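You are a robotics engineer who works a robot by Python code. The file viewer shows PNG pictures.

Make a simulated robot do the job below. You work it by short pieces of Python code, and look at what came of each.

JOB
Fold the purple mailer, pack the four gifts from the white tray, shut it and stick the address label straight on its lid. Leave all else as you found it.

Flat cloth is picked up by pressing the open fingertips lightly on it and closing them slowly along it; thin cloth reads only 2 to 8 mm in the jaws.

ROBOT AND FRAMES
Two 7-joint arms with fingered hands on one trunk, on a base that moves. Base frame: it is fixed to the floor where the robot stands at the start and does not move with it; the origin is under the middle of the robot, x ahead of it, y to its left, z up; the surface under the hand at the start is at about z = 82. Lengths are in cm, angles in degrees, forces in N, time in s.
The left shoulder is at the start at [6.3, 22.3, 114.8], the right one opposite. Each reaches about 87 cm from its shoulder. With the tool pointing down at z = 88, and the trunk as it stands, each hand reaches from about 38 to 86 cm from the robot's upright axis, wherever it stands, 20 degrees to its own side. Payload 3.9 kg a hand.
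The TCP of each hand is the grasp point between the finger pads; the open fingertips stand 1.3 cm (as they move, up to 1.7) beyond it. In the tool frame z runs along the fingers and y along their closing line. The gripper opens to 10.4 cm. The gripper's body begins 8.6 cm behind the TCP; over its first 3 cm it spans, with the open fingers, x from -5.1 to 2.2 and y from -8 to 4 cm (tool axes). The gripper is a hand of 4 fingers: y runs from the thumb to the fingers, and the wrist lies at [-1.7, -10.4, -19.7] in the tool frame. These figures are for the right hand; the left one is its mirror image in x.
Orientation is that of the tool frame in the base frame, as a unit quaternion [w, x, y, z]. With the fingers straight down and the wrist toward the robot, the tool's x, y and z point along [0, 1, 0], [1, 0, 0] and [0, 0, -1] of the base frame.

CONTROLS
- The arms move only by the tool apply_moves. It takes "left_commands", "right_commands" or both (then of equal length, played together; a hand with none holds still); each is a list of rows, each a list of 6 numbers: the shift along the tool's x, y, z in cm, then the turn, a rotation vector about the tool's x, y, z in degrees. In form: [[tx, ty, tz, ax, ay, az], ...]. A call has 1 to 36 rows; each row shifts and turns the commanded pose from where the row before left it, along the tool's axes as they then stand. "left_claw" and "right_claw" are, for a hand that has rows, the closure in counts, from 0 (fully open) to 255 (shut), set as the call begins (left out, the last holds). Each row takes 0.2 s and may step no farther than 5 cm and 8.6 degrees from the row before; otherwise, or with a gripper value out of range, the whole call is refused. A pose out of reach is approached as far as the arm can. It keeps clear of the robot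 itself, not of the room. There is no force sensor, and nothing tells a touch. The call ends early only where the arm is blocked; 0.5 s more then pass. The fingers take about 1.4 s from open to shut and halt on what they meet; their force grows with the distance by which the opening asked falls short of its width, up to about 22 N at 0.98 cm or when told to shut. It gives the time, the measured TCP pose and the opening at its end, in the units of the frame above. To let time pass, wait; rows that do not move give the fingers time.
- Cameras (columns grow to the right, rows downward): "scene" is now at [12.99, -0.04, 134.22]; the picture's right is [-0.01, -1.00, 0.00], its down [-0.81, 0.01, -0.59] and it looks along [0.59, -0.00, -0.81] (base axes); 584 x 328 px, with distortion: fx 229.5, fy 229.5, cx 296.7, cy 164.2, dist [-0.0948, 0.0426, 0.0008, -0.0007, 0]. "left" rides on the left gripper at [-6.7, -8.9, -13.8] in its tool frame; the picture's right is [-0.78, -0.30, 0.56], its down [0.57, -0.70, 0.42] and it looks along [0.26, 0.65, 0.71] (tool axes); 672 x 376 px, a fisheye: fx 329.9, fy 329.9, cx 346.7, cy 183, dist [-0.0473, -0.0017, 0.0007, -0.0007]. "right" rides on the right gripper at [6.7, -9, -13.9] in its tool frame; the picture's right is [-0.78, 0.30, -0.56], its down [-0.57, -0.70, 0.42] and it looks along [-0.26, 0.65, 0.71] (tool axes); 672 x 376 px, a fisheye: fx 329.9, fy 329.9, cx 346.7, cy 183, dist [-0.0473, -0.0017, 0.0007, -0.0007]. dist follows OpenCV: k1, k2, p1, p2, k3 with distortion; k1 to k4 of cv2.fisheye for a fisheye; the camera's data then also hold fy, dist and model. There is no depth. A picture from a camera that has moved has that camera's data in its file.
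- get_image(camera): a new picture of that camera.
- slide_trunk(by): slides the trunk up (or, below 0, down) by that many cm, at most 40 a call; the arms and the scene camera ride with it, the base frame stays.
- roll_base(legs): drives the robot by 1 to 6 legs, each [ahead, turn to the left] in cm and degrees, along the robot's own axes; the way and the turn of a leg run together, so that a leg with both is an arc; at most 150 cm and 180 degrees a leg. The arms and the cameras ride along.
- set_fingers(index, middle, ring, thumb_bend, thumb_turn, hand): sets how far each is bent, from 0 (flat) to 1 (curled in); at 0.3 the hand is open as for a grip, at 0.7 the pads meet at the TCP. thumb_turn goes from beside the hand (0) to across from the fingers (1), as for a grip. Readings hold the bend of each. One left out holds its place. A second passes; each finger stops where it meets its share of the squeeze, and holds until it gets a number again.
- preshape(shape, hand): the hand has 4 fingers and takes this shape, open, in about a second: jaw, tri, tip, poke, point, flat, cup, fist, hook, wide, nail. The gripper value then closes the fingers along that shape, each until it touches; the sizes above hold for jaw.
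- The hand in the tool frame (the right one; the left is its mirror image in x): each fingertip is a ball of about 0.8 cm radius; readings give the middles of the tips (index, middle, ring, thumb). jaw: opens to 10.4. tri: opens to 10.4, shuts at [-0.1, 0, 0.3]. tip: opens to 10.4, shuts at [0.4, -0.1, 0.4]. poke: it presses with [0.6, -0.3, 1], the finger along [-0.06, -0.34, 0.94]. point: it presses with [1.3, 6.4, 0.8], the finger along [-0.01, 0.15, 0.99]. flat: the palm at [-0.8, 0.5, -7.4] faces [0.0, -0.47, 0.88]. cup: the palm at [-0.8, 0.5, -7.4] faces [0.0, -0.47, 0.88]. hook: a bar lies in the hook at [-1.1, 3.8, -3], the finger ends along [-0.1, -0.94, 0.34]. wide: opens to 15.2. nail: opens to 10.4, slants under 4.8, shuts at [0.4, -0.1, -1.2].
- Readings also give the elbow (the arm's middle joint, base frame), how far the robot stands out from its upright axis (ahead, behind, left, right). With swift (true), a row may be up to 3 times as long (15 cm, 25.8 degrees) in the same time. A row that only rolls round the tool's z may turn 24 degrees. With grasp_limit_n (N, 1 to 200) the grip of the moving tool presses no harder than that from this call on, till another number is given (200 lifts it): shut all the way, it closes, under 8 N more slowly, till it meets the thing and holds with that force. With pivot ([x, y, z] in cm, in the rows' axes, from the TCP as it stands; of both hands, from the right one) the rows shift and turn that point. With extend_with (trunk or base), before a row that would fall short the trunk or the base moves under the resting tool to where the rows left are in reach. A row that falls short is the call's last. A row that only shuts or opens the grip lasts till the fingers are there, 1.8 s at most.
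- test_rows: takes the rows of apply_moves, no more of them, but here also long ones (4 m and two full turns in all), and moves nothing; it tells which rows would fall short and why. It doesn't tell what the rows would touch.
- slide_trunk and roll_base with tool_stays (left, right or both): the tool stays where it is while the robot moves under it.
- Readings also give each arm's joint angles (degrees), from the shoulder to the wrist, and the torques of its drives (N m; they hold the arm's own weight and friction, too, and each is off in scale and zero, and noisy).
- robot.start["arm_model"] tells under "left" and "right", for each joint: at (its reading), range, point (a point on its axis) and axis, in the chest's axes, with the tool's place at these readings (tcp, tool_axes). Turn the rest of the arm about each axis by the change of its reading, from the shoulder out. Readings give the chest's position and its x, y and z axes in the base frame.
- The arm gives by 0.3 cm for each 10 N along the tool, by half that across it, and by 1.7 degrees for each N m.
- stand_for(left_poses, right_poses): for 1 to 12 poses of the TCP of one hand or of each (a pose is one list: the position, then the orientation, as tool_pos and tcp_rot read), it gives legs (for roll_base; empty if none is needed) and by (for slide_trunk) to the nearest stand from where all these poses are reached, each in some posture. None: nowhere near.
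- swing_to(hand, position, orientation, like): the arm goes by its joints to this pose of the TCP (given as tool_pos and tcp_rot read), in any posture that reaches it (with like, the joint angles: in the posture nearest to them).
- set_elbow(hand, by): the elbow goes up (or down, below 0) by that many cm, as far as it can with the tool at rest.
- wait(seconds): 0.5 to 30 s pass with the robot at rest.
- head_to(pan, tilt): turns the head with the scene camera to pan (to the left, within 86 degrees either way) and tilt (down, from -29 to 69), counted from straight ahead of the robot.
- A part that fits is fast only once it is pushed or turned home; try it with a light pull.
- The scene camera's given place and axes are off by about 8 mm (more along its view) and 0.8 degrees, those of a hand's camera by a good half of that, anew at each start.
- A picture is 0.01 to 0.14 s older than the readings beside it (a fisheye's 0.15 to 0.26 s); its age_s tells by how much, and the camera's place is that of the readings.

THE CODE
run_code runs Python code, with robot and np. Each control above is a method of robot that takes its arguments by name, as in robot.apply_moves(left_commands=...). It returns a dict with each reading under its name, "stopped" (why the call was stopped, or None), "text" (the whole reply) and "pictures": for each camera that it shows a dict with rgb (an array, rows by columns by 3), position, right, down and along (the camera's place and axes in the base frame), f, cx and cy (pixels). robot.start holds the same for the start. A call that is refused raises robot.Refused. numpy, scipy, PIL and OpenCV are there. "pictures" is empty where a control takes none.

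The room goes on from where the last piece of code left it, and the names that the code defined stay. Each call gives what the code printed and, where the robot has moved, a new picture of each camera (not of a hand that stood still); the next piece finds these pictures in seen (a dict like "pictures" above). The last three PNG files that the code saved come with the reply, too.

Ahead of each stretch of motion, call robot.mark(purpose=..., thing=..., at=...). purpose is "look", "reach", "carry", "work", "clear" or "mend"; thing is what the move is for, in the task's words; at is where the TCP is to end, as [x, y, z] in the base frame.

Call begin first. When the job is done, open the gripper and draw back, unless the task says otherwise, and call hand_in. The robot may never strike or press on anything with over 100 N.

Request:
begin()

```text
The code runs in /workdir/runs/start0.
clock: 0.0
left_tool_pos: [38.62, 60.25, 101.82]
left_tcp_rot: [0.0, 0.707, 0.708, -0.001]
left_gripper_width: 10.36
left_shape: jaw
left_bend: [0.3, 0.3, 0.3, 0.3, 0.98]
left_fingertips: [[-1.14, 5.93, 0.35], [1.13, 6.03, 0.41], [3.47, 6.06, 0.03], [0.06, -5.98, 0.12]]
left_joint angles: [-18.6, 59.3, 51.6, 110.6, 75.4, -90.0, -8.0]
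left_joint torques: [4.51, 14.9, 7.82, 2.77, -0.57, 0.59, 0.07]
left_elbow: [1.8, 48.07, 102.46]
right_tool_pos: [60.55, -17.14, 104.67]
right_tcp_rot: [0.0, 0.707, 0.707, 0.0]
right_gripper_width: 10.38
right_shape: jaw
right_bend: [0.3, 0.3, 0.3, 0.3, 0.98]
right_fingertips: [[1.26, 5.93, 0.31], [-1.07, 6.04, 0.41], [-3.51, 5.96, 0.15], [0.06, -6.04, 0.06]]
right_joint angles: [65.2, 69.9, -51.5, 118.5, 61.1, -80.2, 62.8]
right_joint torques: [15.47, 6.96, 11.7, -0.64, -1.15, 0.55, 0.11]
right_elbow: [27.2, -44.55, 116.07]
trunk travel left (down, up): [-60.0, 34.0]
robot x, y, heading: [0.12, 0.04, -0.0]
stands out: [68.2, 23.5, 65.7, 51.3]
chest position: [-0.01, -0.16, 114.67]
chest axes: [[1.0, 0.0, -0.0001], [0.0, 1.0, -0.0001], [0.0001, 0.0001, 1.0]]
head pan, tilt: [-0.5, 53.7]
at 0 s; pictures: scene, right, left
```

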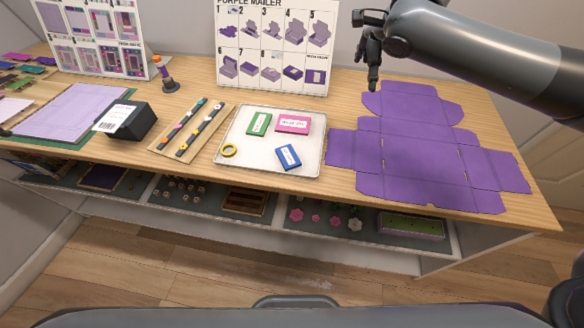

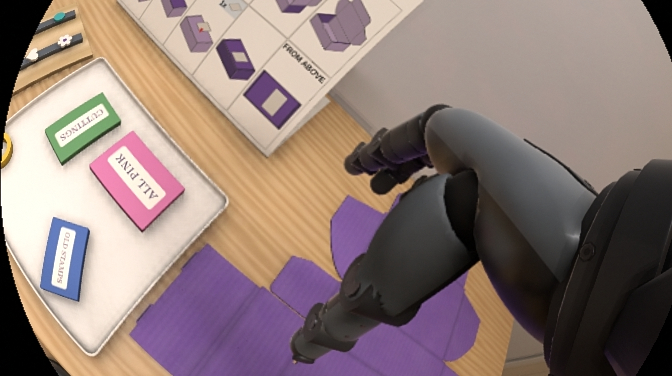

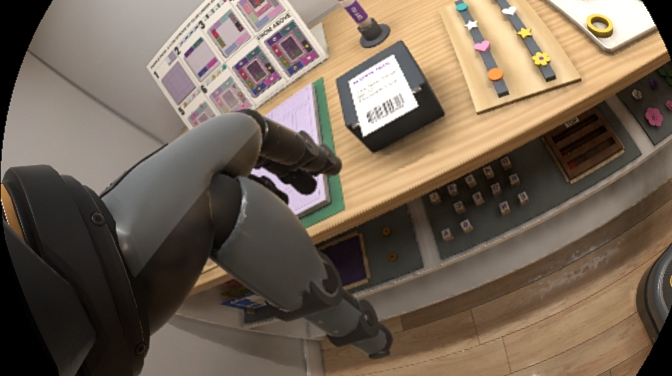

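```python
import numpy as np, cv2
from PIL import Image
print(robot.start.keys())
for k,v in robot.start['pictures'].items():
    print(k,{a:(b if a!='rgb' else b.shape) for a,b in v.items()})
print(robot.start['arm_model'])
def save(img,name,box=None,s=3):
    if box is not None:
        x0,y0,x1,y1=box; img=img[y0:y1,x0:x1]
    Image.fromarray(cv2.resize(np.ascontiguousarray(img),None,fx=s,fy=s,interpolation=cv2.INTER_CUBIC)).save(name)
P=robot.start['pictures']
save(P['scene']['rgb'],'a.png',None,3)
save(P['scene']['rgb'],'b.png',(205,0,345,105),8)
save(P['scene']['rgb'],'c.png',(310,60,560,230),6)
```

```text
dict_keys(['stopped', 'text', 'clock', 'left_tool_pos', 'left_tcp_rot', 'left_gripper_width', 'left_shape', 'left_bend', 'left_fingertips', 'left_joint angles', 'left_joint torques', 'left_elbow', 'right_tool_pos', 'right_tcp_rot', 'right_gripper_width', 'right_shape', 'right_bend', 'right_fingertips', 'right_joint angles', 'right_joint torques', 'right_elbow', 'trunk travel left (down, up)', 'robot x, y, heading', 'stands out', 'chest position', 'chest axes', 'head pan, tilt', 'pictures', 'arm_model'])
scene {'position': array([ 1.2990e+01, -4.0000e-02,  1.3422e+02]), 'right': array([-8.1e-03, -1.0e+00,  1.0e-04]), 'down': array([-0.8057,  0.0065, -0.5923]), 'along': array([ 0.5923, -0.0049, -0.8057]), 'f': 229.5, 'cx': 296.7, 'cy': 164.2, 'fy': 229.5, 'dist': array([-0.0948,  0.0426,  0.0008, -0.0007,  0.    ]), 'model': 'radial', 'age_s': 0.047, 'rgb': (328, 584, 3)}
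right {'position': array([ 51.47, -10.4 , 118.43]), 'right': array([ 0.295 , -0.7772,  0.5559]), 'down': array([-0.7016, -0.5711, -0.4261]), 'along': array([ 0.6487, -0.2644, -0.7137]), 'f': 329.9, 'cx': 346.7, 'cy': 183.0, 'fy': 329.9, 'dist': array([-0.0473, -0.0017,  0.0007, -0.0007]), 'model': 'fisheye', 'age_s': 0.237, 'rgb': (376, 672, 3)}
left {'position': array([ 29.61,  53.67, 115.72]), 'right': array([-0.2954, -0.7757, -0.5578]), 'down': array([-0.7018,  0.5723, -0.4242]), 'along': array([ 0.6483,  0.2661, -0.7135]), 'f': 329.9, 'cx': 346.7, 'cy': 183.0, 'fy': 329.9, 'dist': array([-0.0473, -0.0017,  0.0007, -0.0007]), 'model': 'fisheye', 'age_s': 0.247, 'rgb': (376, 672, 3)}
{'left': {'at': [-18.58, 59.29, 51.64, 110.62, 75.4, -90.04, -7.95], 'range': [[-66.0, 170.0], [-23.0, 147.0], [-147.0, 147.0], [2.0, 144.0], [-164.0, 164.0], [-115.0, 115.0], [-172.0, 172.0]], 'point': [[6.98, 15.34, 0.01], [6.33, 22.26, 0.11], [4.28, 29.62, -4.0], [1.75, 48.19, -12.22], [10.5, 52.55, -6.55], [28.15, 61.85, 6.77], [31.46, 61.85, 2.38]], 'axis': [[0.0, -0.9553, -0.2956], [0.9479, 0.0942, -0.3042], [0.2363, -0.8484, 0.4737], [0.6108, -0.2494, -0.7515], [-0.7905, -0.1382, -0.5966], [0.1105, -0.9904, 0.0831], [-0.6019, -0.0001, 0.7986]], 'slides': [False, False, False, False, False, False, False], 'tcp': [38.59, 60.17, -12.89], 'tool_axes': [[0.0, 1.0, 0.0001], [1.0, 0.0, 0.0001], [0.0001, 0.0001, -1.0]]}, 'right': {'at': [65.25, 69.92, -51.54, 118.5, 61.11, -80.18, 62.77], 'range': [[-66.0, 170.0], [-23.0, 147.0], [-147.0, 147.0], [2.0, 144.0], [-164.0, 164.0], [-115.0, 115.0], [-172.0, 172.0]], 'point': [[6.98, -15.37, 0.01], [8.85, -21.96, 1.15], [13.62, -29.21, 1.09], [27.21, -44.5, 1.39], [34.89, -36.36, 3.06], [50.0, -18.89, 9.5], [53.31, -18.9, 5.11]], 'axis': [[0.0, -0.9554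, 0.2954], [-0.4186, -0.2683, -0.8677], [0.5499, -0.8352, -0.007], [-0.1218, -0.0885, 0.9886], [0.4637, 0.8756, 0.1355], [0.7095, -0.4586, 0.535], [0.6019, -0.0005, -0.7986]], 'slides': [False, False, False, False, False, False, False], 'tcp': [60.45, -17.22, -10.15], 'tool_axes': [[0.0012, 1.0, 0.0004], [1.0, -0.0012, 0.0001], [0.0001, 0.0004, -1.0]]}}
at 0 s; pictures: a.png, b.png, c.png
```

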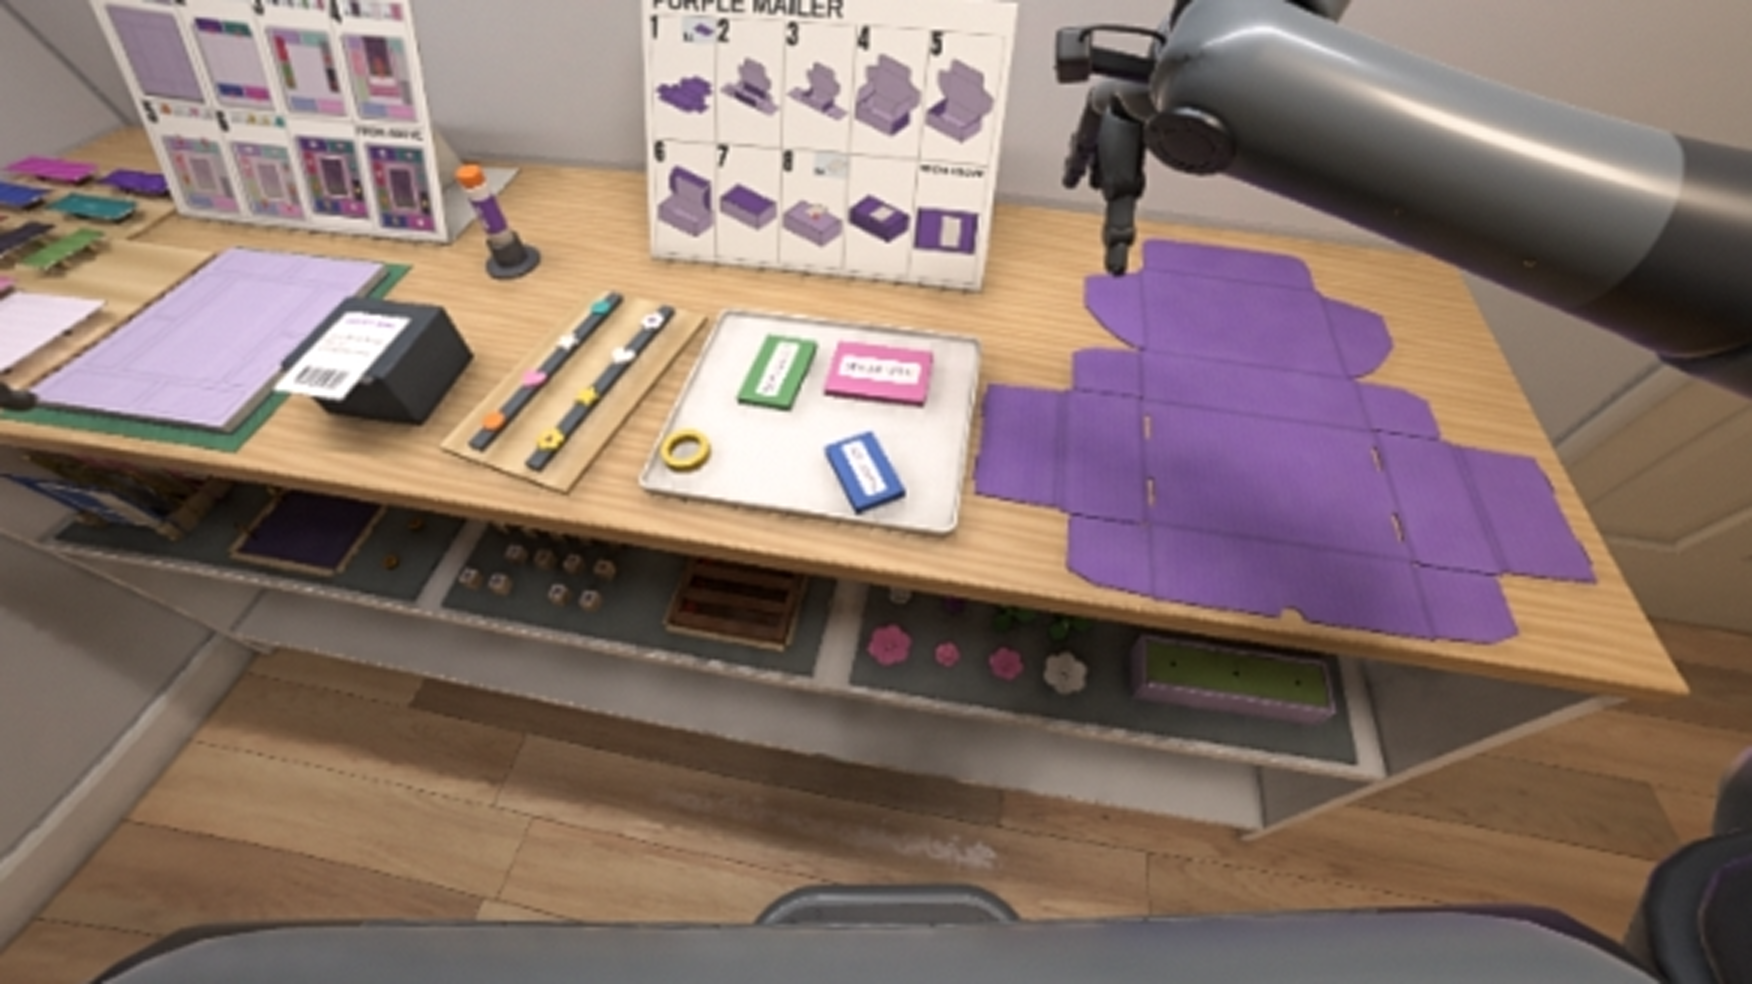

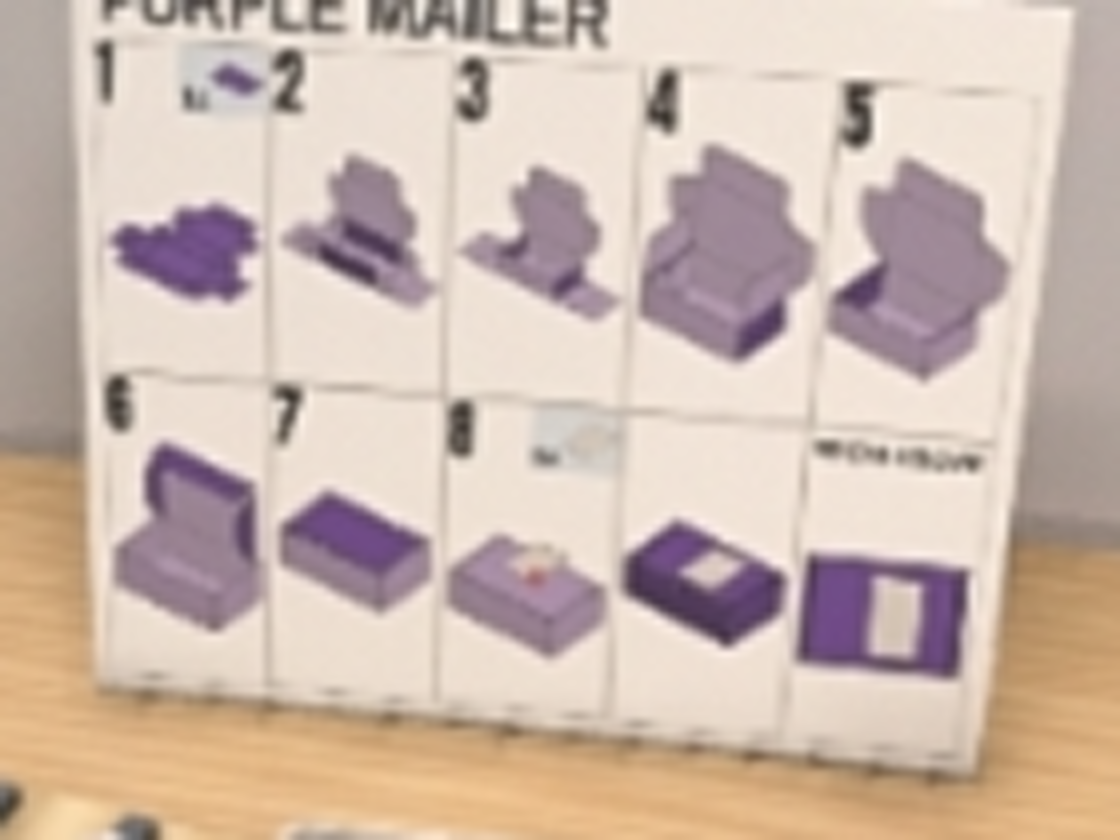

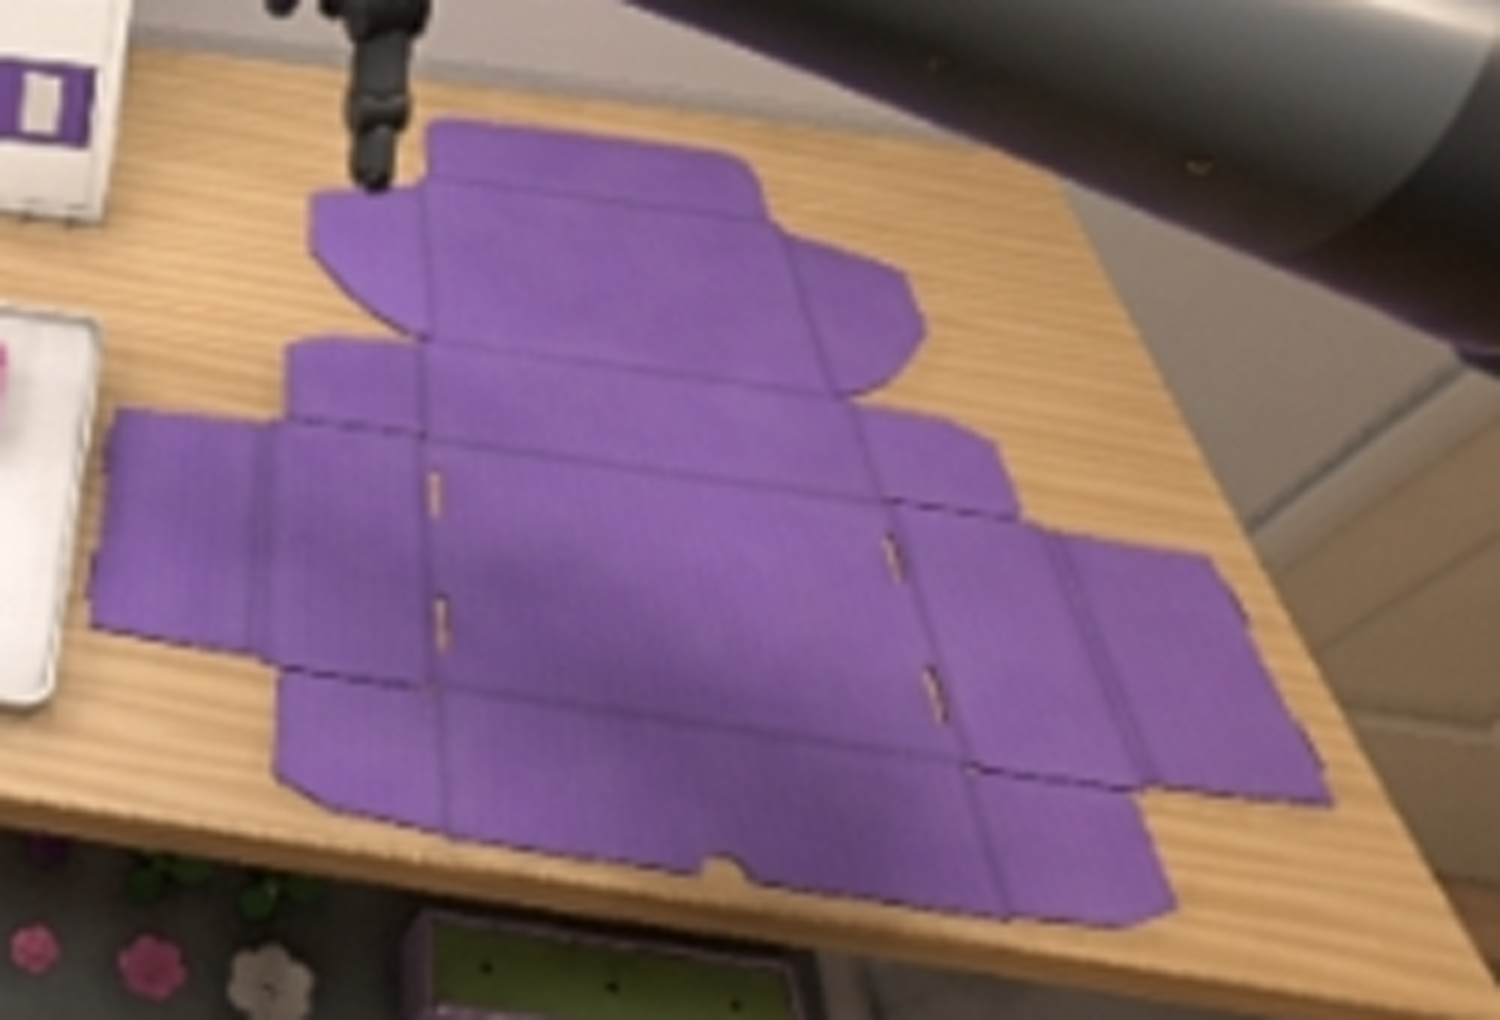

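```python
import time
from scipy.spatial.transform import Rotation as Rot
def proj(c,X):
    X=np.asarray(X,float); d=X-c['position']
    x=d@c['right'];y=d@c['down'];z=d@c['along']
    k=c['dist']
    if c['model']=='fisheye':
        r=np.hypot(x,y); th=np.arctan2(r,z)
        td=th*(1+k[0]*th**2+k[1]*th**4+k[2]*th**6+k[3]*th**8)
        s=td/np.maximum(r,1e-9); u=x*s;v=y*s
    else:
        z=np.maximum(z,1e-3)
        a=x/z;b=y/z;r2=a*a+b*b
        f=1+k[0]*r2+k[1]*r2**2+k[4]*r2**3
        u=a*f+2*k[2]*a*b+k[3]*(r2+2*a*a); v=b*f+k[2]*(r2+2*b*b)+2*k[3]*a*b
    return np.stack([u*c['f']+c['cx'],v*c['fy']+c['cy']],-1)
def ray(c,uv):
    K=np.array([[c['f'],0,c['cx']],[0,c['fy'],c['cy']],[0,0,1.]])
    p=np.array(uv,float).reshape(1,1,2)
    if c['model']=='fisheye':
        q=cv2.fisheye.undistortPoints(p,K,np.array(c['dist'],float).reshape(4,1))[0,0]
    else:
        q=cv2.undistortPointsIter(p,K,np.array(c['dist'],float),None,None,(3,100,1e-9))[0,0]
    d=q[0]*c['right']+q[1]*c['down']+c['along']
    return d/np.linalg.norm(d)
def onz(c,uv,z=82.):
    d=ray(c,uv); t=(z-c['position'][2])/d[2]
    return c['position']+t*d
def tri(obs):
    A=np.zeros((3,3));b=np.zeros(3)
    for c,uv in obs:
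        d=ray(c,uv);M=np.eye(3)-np.outer(d,d);A+=M;b+=M@c['position']
    X=np.linalg.solve(A,b)
    return X,[np.round(proj(c,X)-uv,1) for c,uv in obs]
def ortho(c,xr,yr,z=82.,s=15,name=None,grid=5):
    xs=np.arange(xr[1],xr[0],-1/s);ys=np.arange(yr[1],yr[0],-1/s)
    Y,X=np.meshgrid(ys,xs)
    uv=proj(c,np.stack([X,Y,np.full_like(X,z)],-1)).astype(np.float32)
    im=cv2.remap(c['rgb'],uv[...,0],uv[...,1],cv2.INTER_CUBIC)
    if grid:
        ov=im.copy()
        for x in np.arange(np.ceil(xr[0]/grid)*grid,xr[1],grid):
            r=int(round((xr[1]-x)*s));cv2.line(ov,(0,r),(im.shape[1],r),(0,255,255),1)
        for y in np.arange(np.ceil(yr[0]/grid)*grid,yr[1],grid):
            r=int(round((yr[1]-y)*s));cv2.line(ov,(r,0),(r,im.shape[0]),(0,255,255),1)
        im=cv2.addWeighted(im,.75,ov,.25,0)
        for x in np.arange(np.ceil(xr[0]/grid)*grid,xr[1],grid):
            r=int(round((xr[1]-x)*s));cv2.putText(im,'%g'%x,(2,r+4),0,.45,(255,255,0),1)
        for y in np.arange(np.ceil(yr[0]/grid)*grid,yr[1],grid):
            r=int(round((yr[1]-y)*s));cv2.putText(im,'%g'%y,(r-12,12),0,.45,(255,255,0),1)
    if name: Image.fromarray(im).save(name)
    return im
ortho(P['scene'],(25,100),(-70,60),82,11,'a.png')
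ortho(P['right'],(35,100),(-60,25),82,14,'b.png')
save(P['left']['rgb'],'c.png',(300,0,600,200),5)
```

```text
at 0 s; pictures: a.png, b.png, c.png
```

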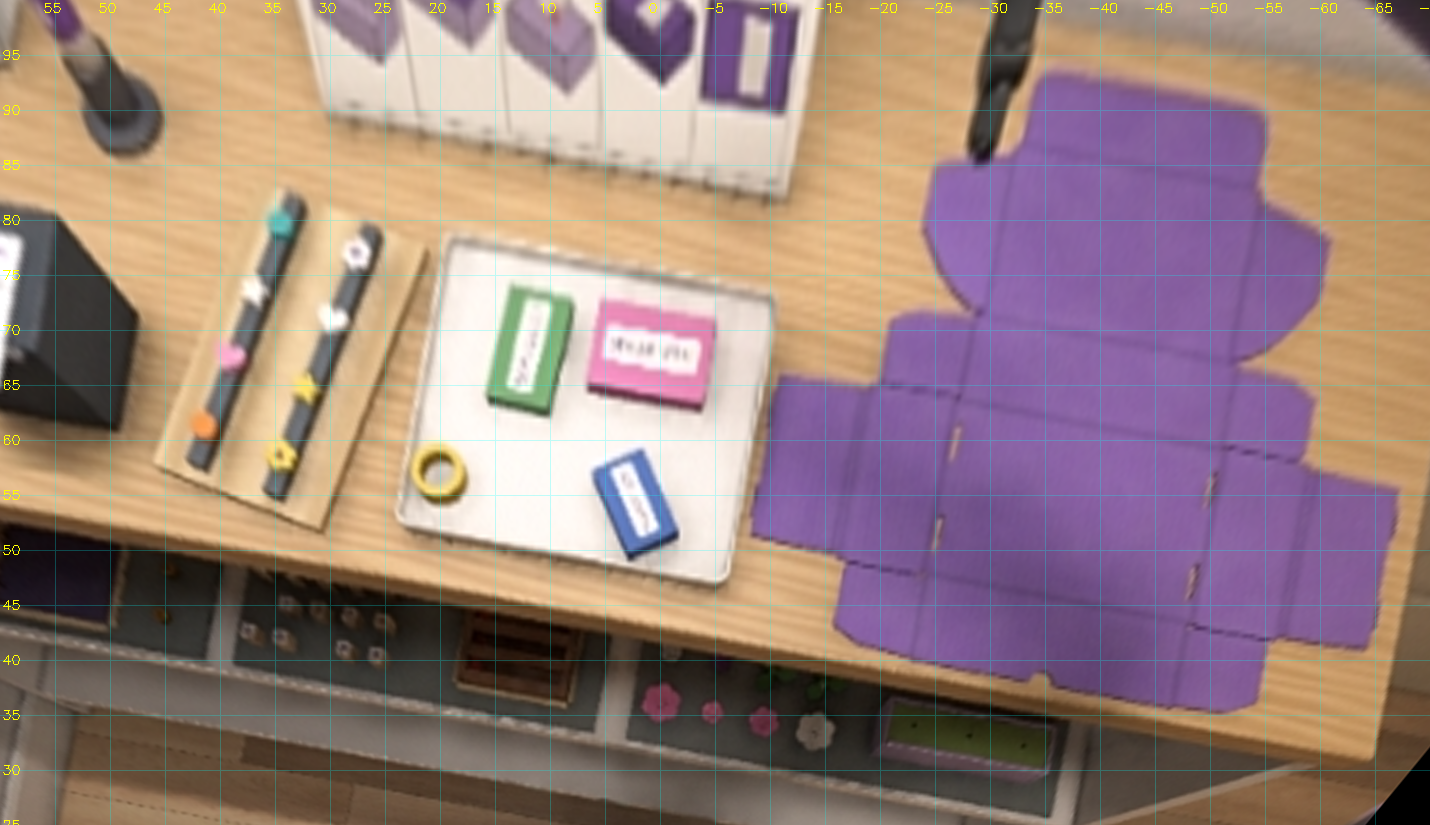

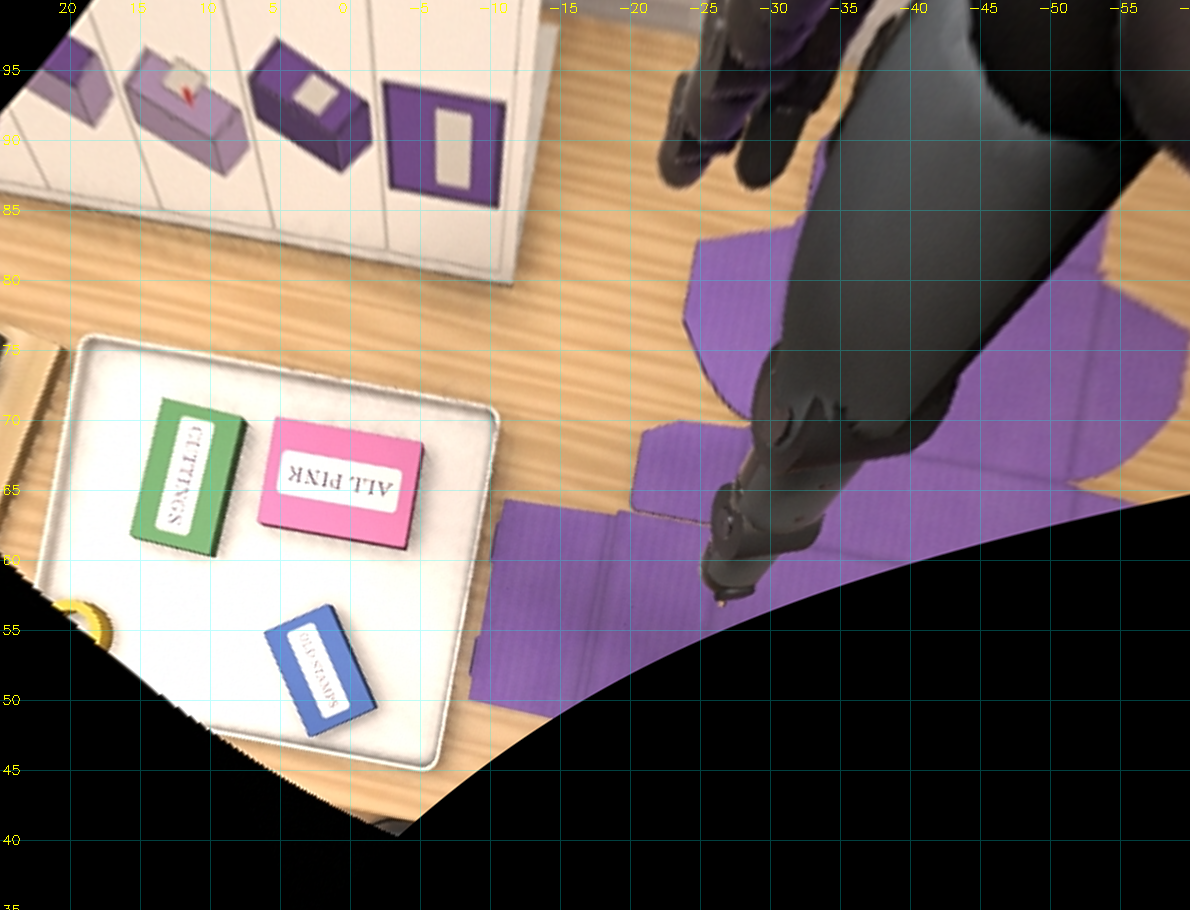

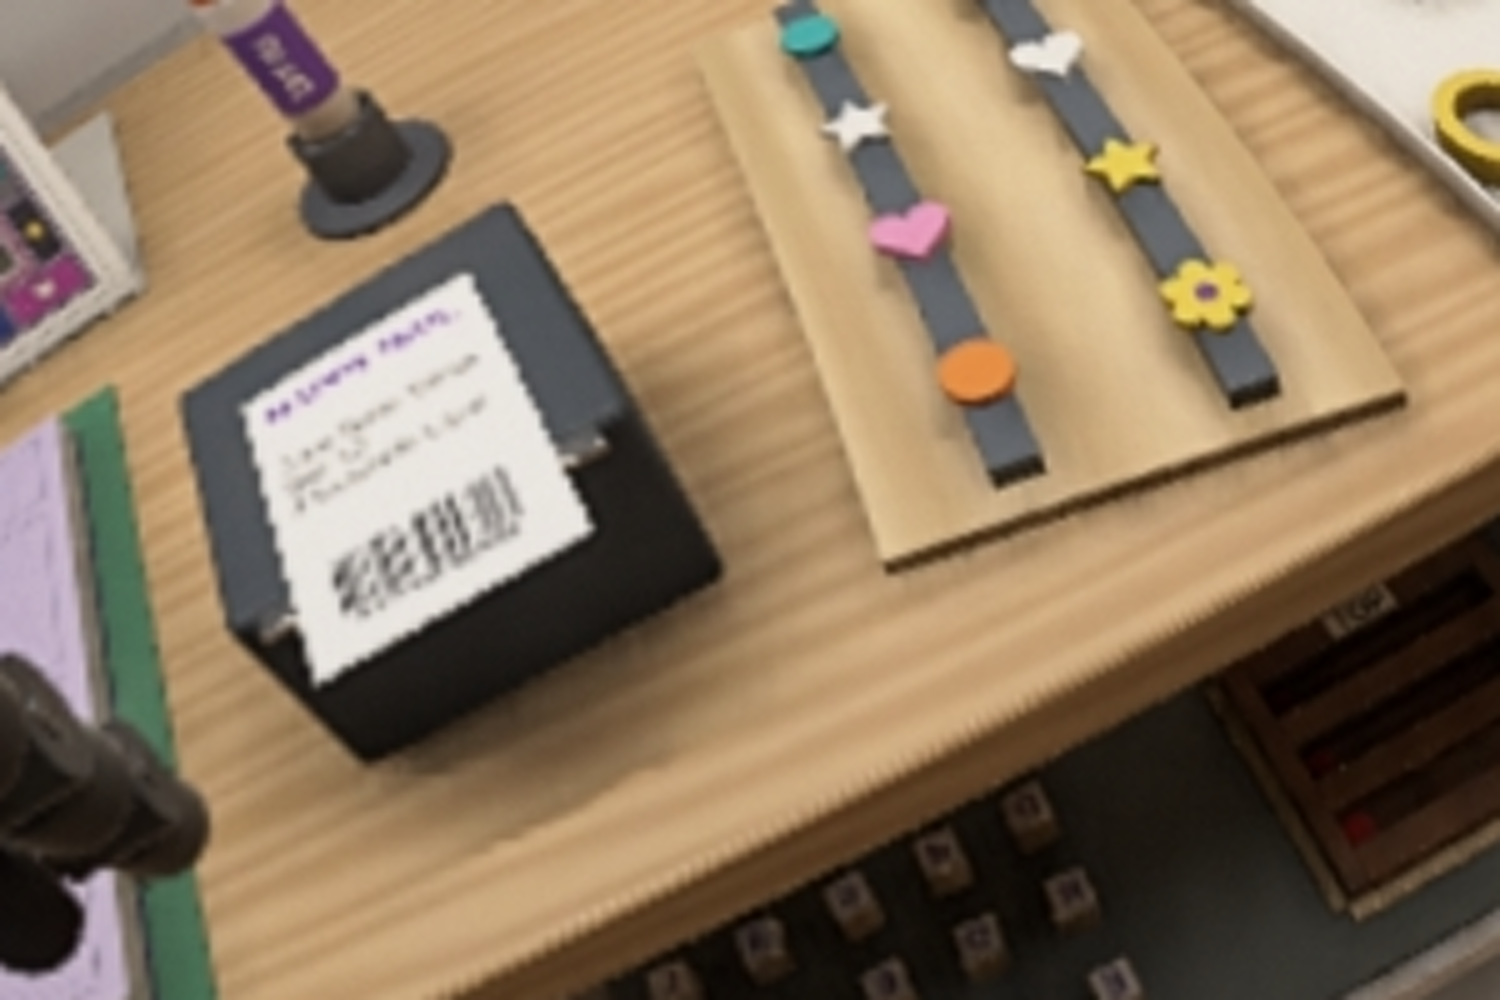

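```python
save(P['right']['rgb'],'a.png',(110,170,400,376),5)
save(P['right']['rgb'],'b.png',(110,0,400,170),5)
save(P['left']['rgb'],'c.png',None,2)
```

```text
at 0 s; pictures: a.png, b.png, c.png
```

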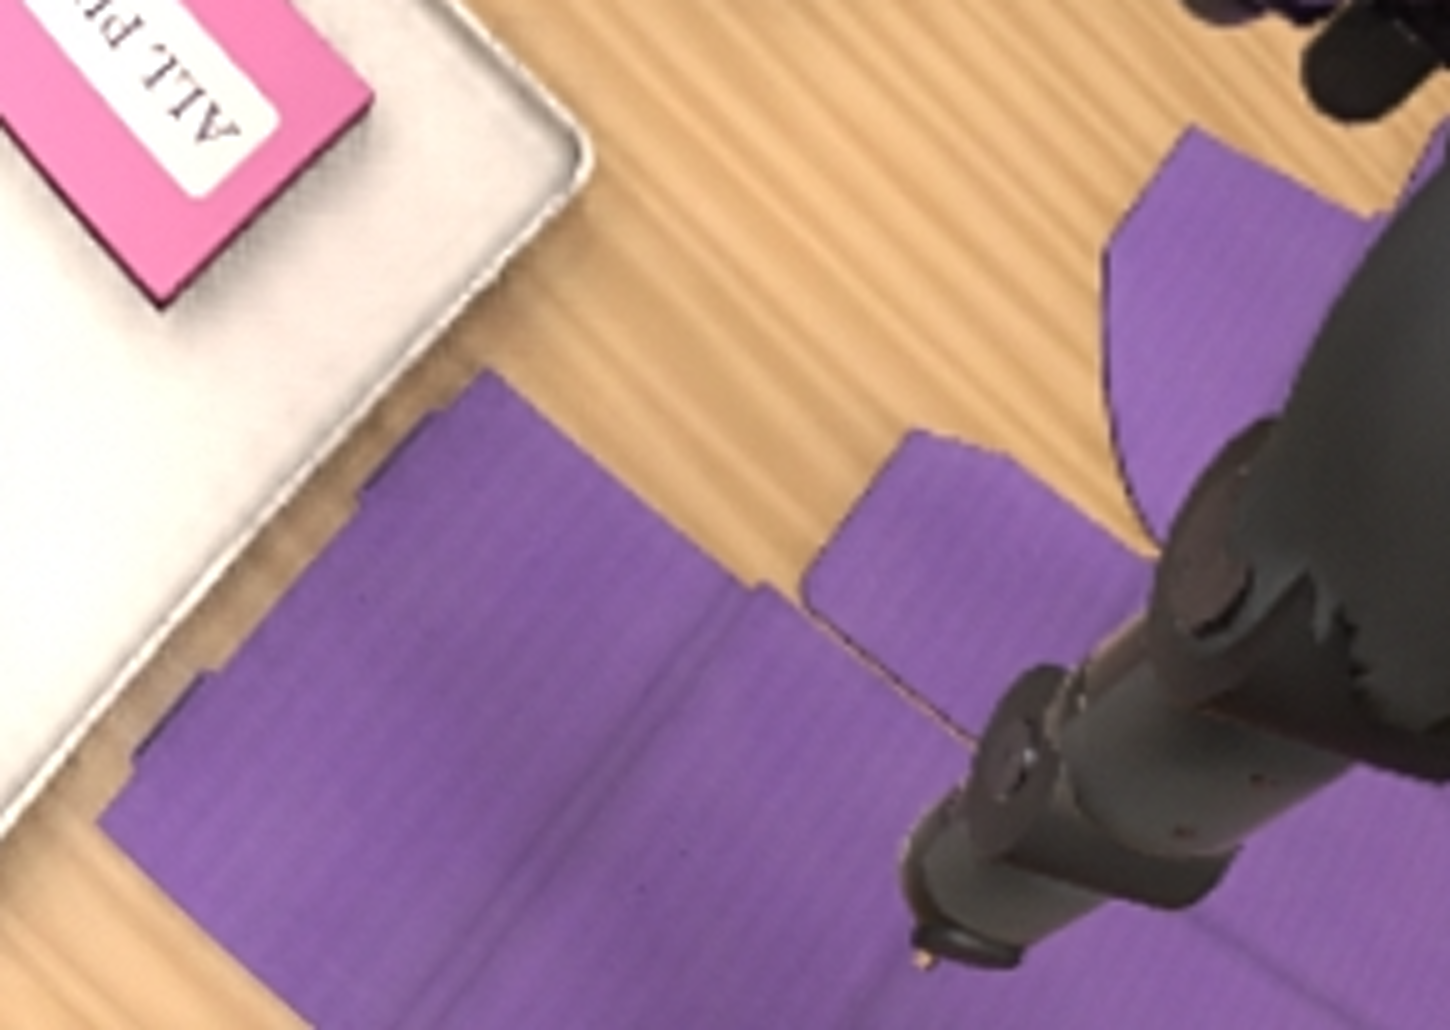

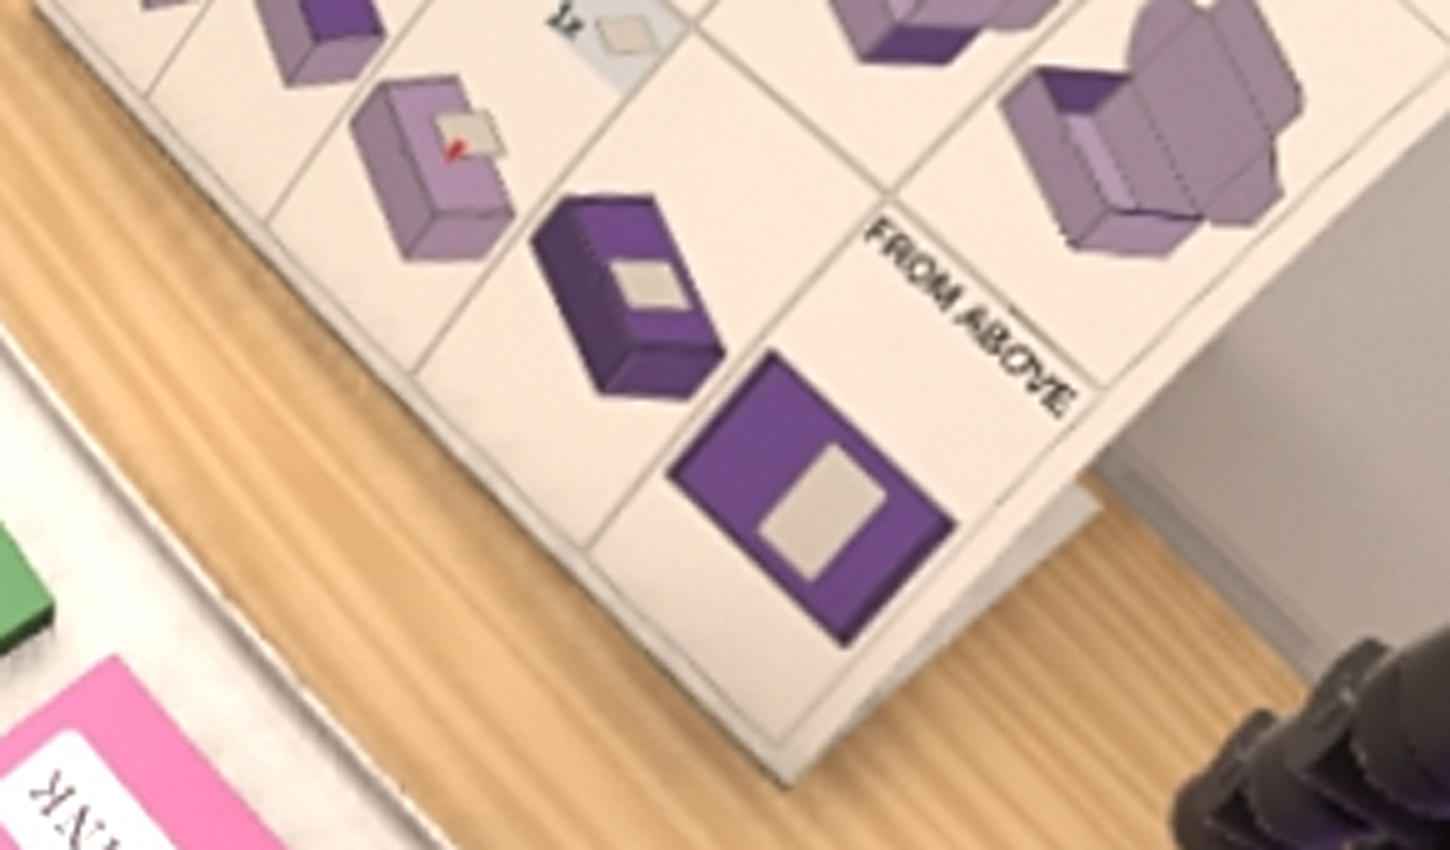

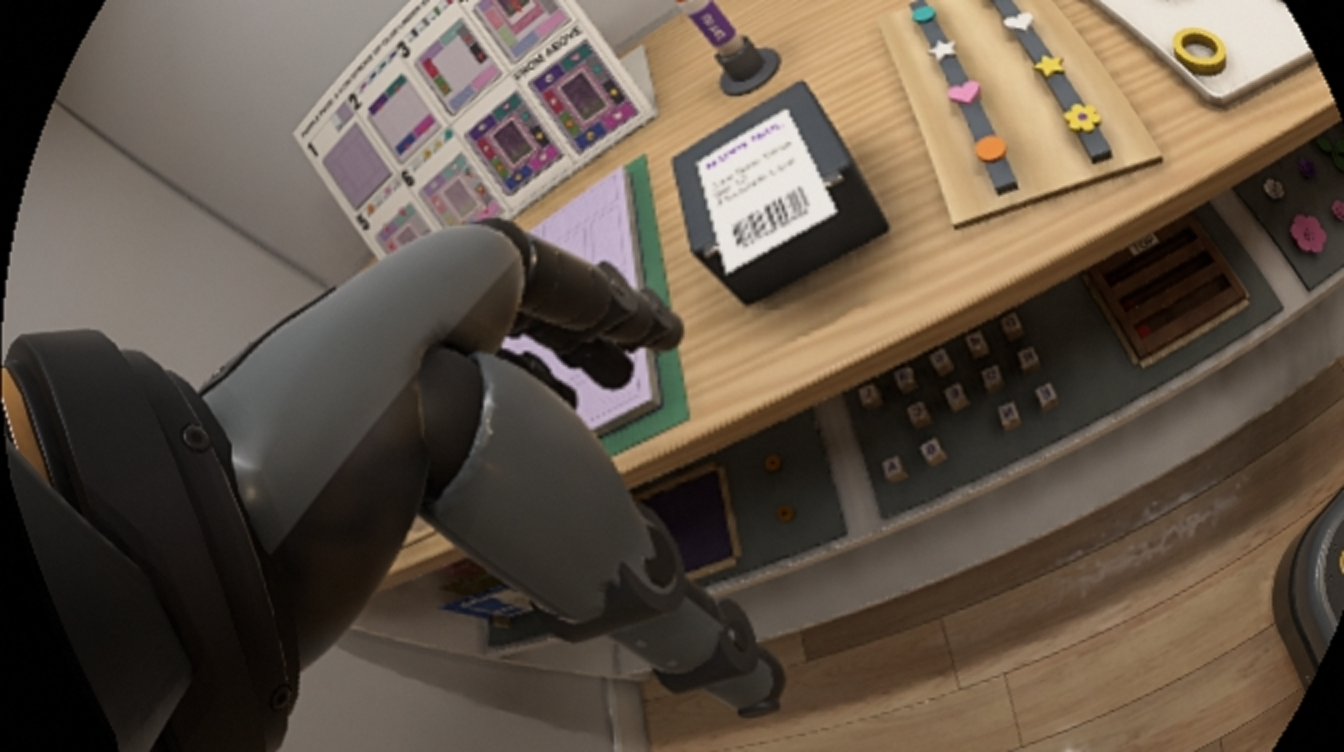

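```python
ortho(P['scene'],(-40,160),(-200,150),0,4,'a.png',grid=20)
def px(X,Y,x0,y0,s): return np.array([(X+.5)/s-.5+x0,(Y+.5)/s-.5+y0])
S=P['scene'];R_=P['right'];L_=P['left']
pairs=[(px(118,408,310,60,6),px(488,370,110,170,5)),(px(90,622,310,60,6),px(99,822,110,170,5)),(px(310,196,310,60,6),px(1192,124,110,170,5)),(px(309,250,310,60,6),px(1104,250,110,170,5)),(px(288,417,310,60,6),px(804,598,110,170,5))]
for a,b in pairs: print(tri([(S,a),(R_,b)]))
pairs=[(px(444,445,0,0,3),px(888,567,300,0,5)),(px(566,489,0,0,3),px(1405,396,300,0,5)),(px(277,388,0,0,3),px(313,686,300,0,5)),(px(340,402,0,0,3),px(594,526,300,0,5)),(px(416,424,0,0,3),px(720,574,300,0,5)),(px(410,317,0,0,3),px(470,273,300,0,5))]
for a,b in pairs: print(tri([(S,a),(L_,b)]))
for z in (0,15,25,35): print(z,onz(S,(295,295),z),onz(L_,(637,305),z))
```

```text
(array([ 63.65278054, -10.78172537,  84.13100168]), [array([0.9, 0.2]), array([-1.7, -2.1])])
(array([50.29141841, -8.29623123, 83.71557968]), [array([1.1, 0.2]), array([-2.1, -2.4])])
(array([ 79.66484449, -23.23072479,  85.69146036]), [array([ 0.3, -0. ]), array([-0.6, -0.4])])
(array([ 74.31847406, -22.14764373,  85.99323414]), [array([ 0.5, -0.1]), array([-1. , -0.7])])
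(array([ 62.99366129, -19.40532757,  84.25844904]), [array([ 0.7, -0. ]), array([-1.5, -1.1])])
(array([57.5659687 , 45.64102178, 81.62495584]), [array([-0. ,  1.8]), array([-2.4, -3.6])])
(array([51.52452252, 30.8986919 , 81.87862554]), [array([-0.2,  2.1]), array([-2.5, -4. ])])
(array([59.56624352, 59.69690962, 88.45304689]), [array([0.2, 1.3]), array([-1.9, -2.3])])
(array([57.2461105 , 51.82258707, 89.03826285]), [array([0.1, 0.6]), array([-0.9, -1.1])])
(array([60.22200414, 49.44138755, 82.19036092]), [array([0.1, 1.4]), array([-1.8, -2.5])])
(array([68.89836892, 49.73031756, 89.13776944]), [array([0.5, 1.6]), array([-2.4, -2.6])])
0 [27.06984642  0.68993702  0.        ] [16.14876877 20.55649649  0.        ]
15 [25.4963276   0.60836158 15.        ] [17.89365702 24.84877572 15.        ]
25 [24.44731505  0.55397796 25.        ] [19.05691586 27.71029521 25.        ]
35 [23.3983025   0.49959433 35.        ] [20.22017469 30.5718147  35.        ]
at 0 s; pictures: a.png
```

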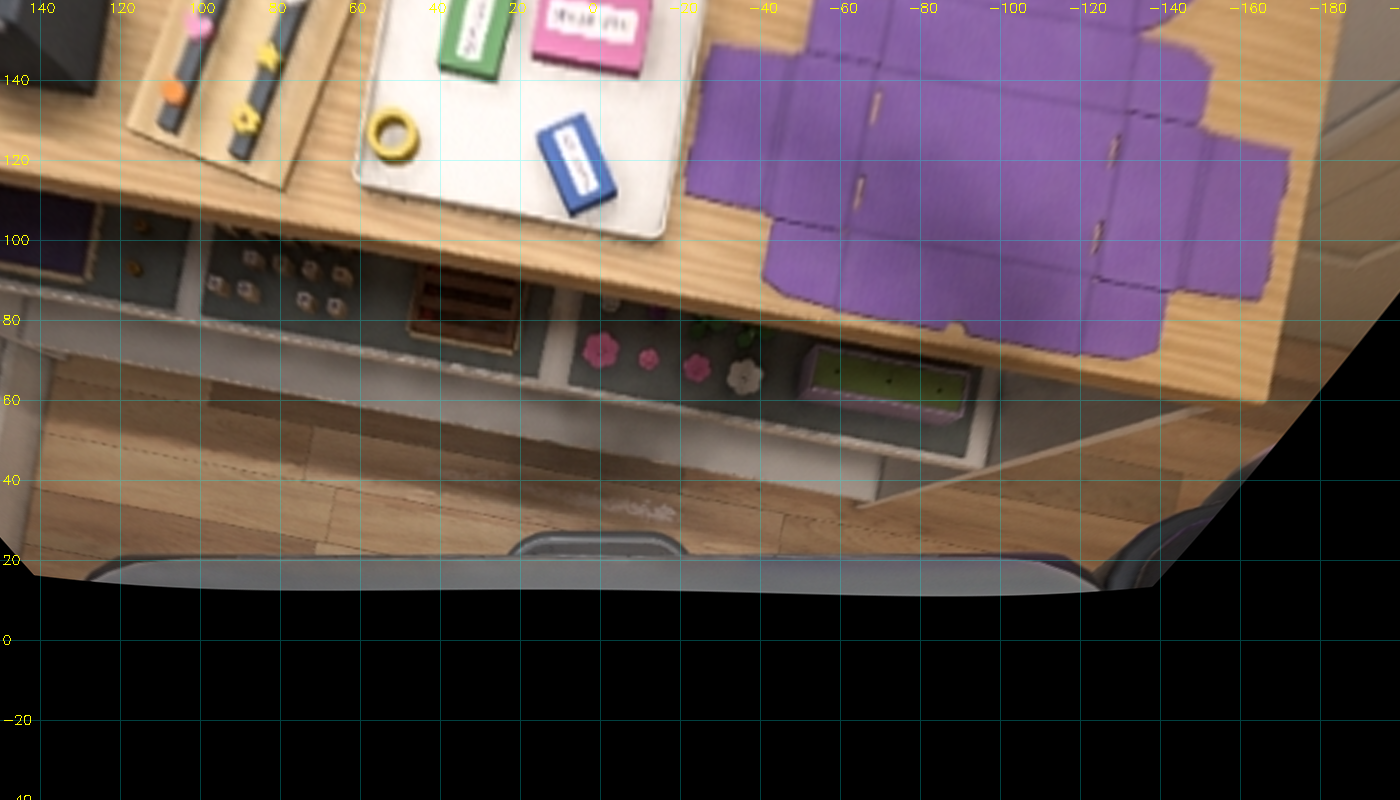

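```python
def pose_of(r,h):
    q=r[h+'_tcp_rot']; return np.array(r[h+'_tool_pos'],float),Rot.from_quat([q[1],q[2],q[3],q[0]]).as_matrix()
def gam(im,g=0.55): return (255*(im/255.)**g).astype(np.uint8)
def crop(c,box,s,pts=None,g=1,rad=None):
    x0,y0,x1,y1=box
    im=cv2.resize(np.ascontiguousarray(gam(c['rgb'],g)[y0:y1,x0:x1]),None,fx=s,fy=s,interpolation=cv2.INTER_CUBIC)
    if pts is not None:
        for X in pts:
            u=proj(c,X);p=(int((u[0]-x0+.5)*s),int((u[1]-y0+.5)*s))
            cv2.circle(im,p,3,(0,255,0),-1)
            if rad: cv2.circle(im,p,int(rad/np.linalg.norm(X-c['position'])*c['f']*s),(0,255,0),1)
    return im
def tips(r,h):
    p,R=pose_of(r,h); return p+np.array(r[h+'_fingertips'])@R.T
r=robot.start
Image.fromarray(crop(R_,(260,70,520,376),4,tips(r,'right'),.55,.8)).save('a.png')
Image.fromarray(crop(L_,(200,70,440,376),4,tips(r,'left'),.55,.8)).save('b.png')
Image.fromarray(crop(S,(335,0,435,105),10,tips(r,'right'),.55,.8)).save('c.png')
```

```text
at 0 s; pictures: a.png, b.png, c.png
```

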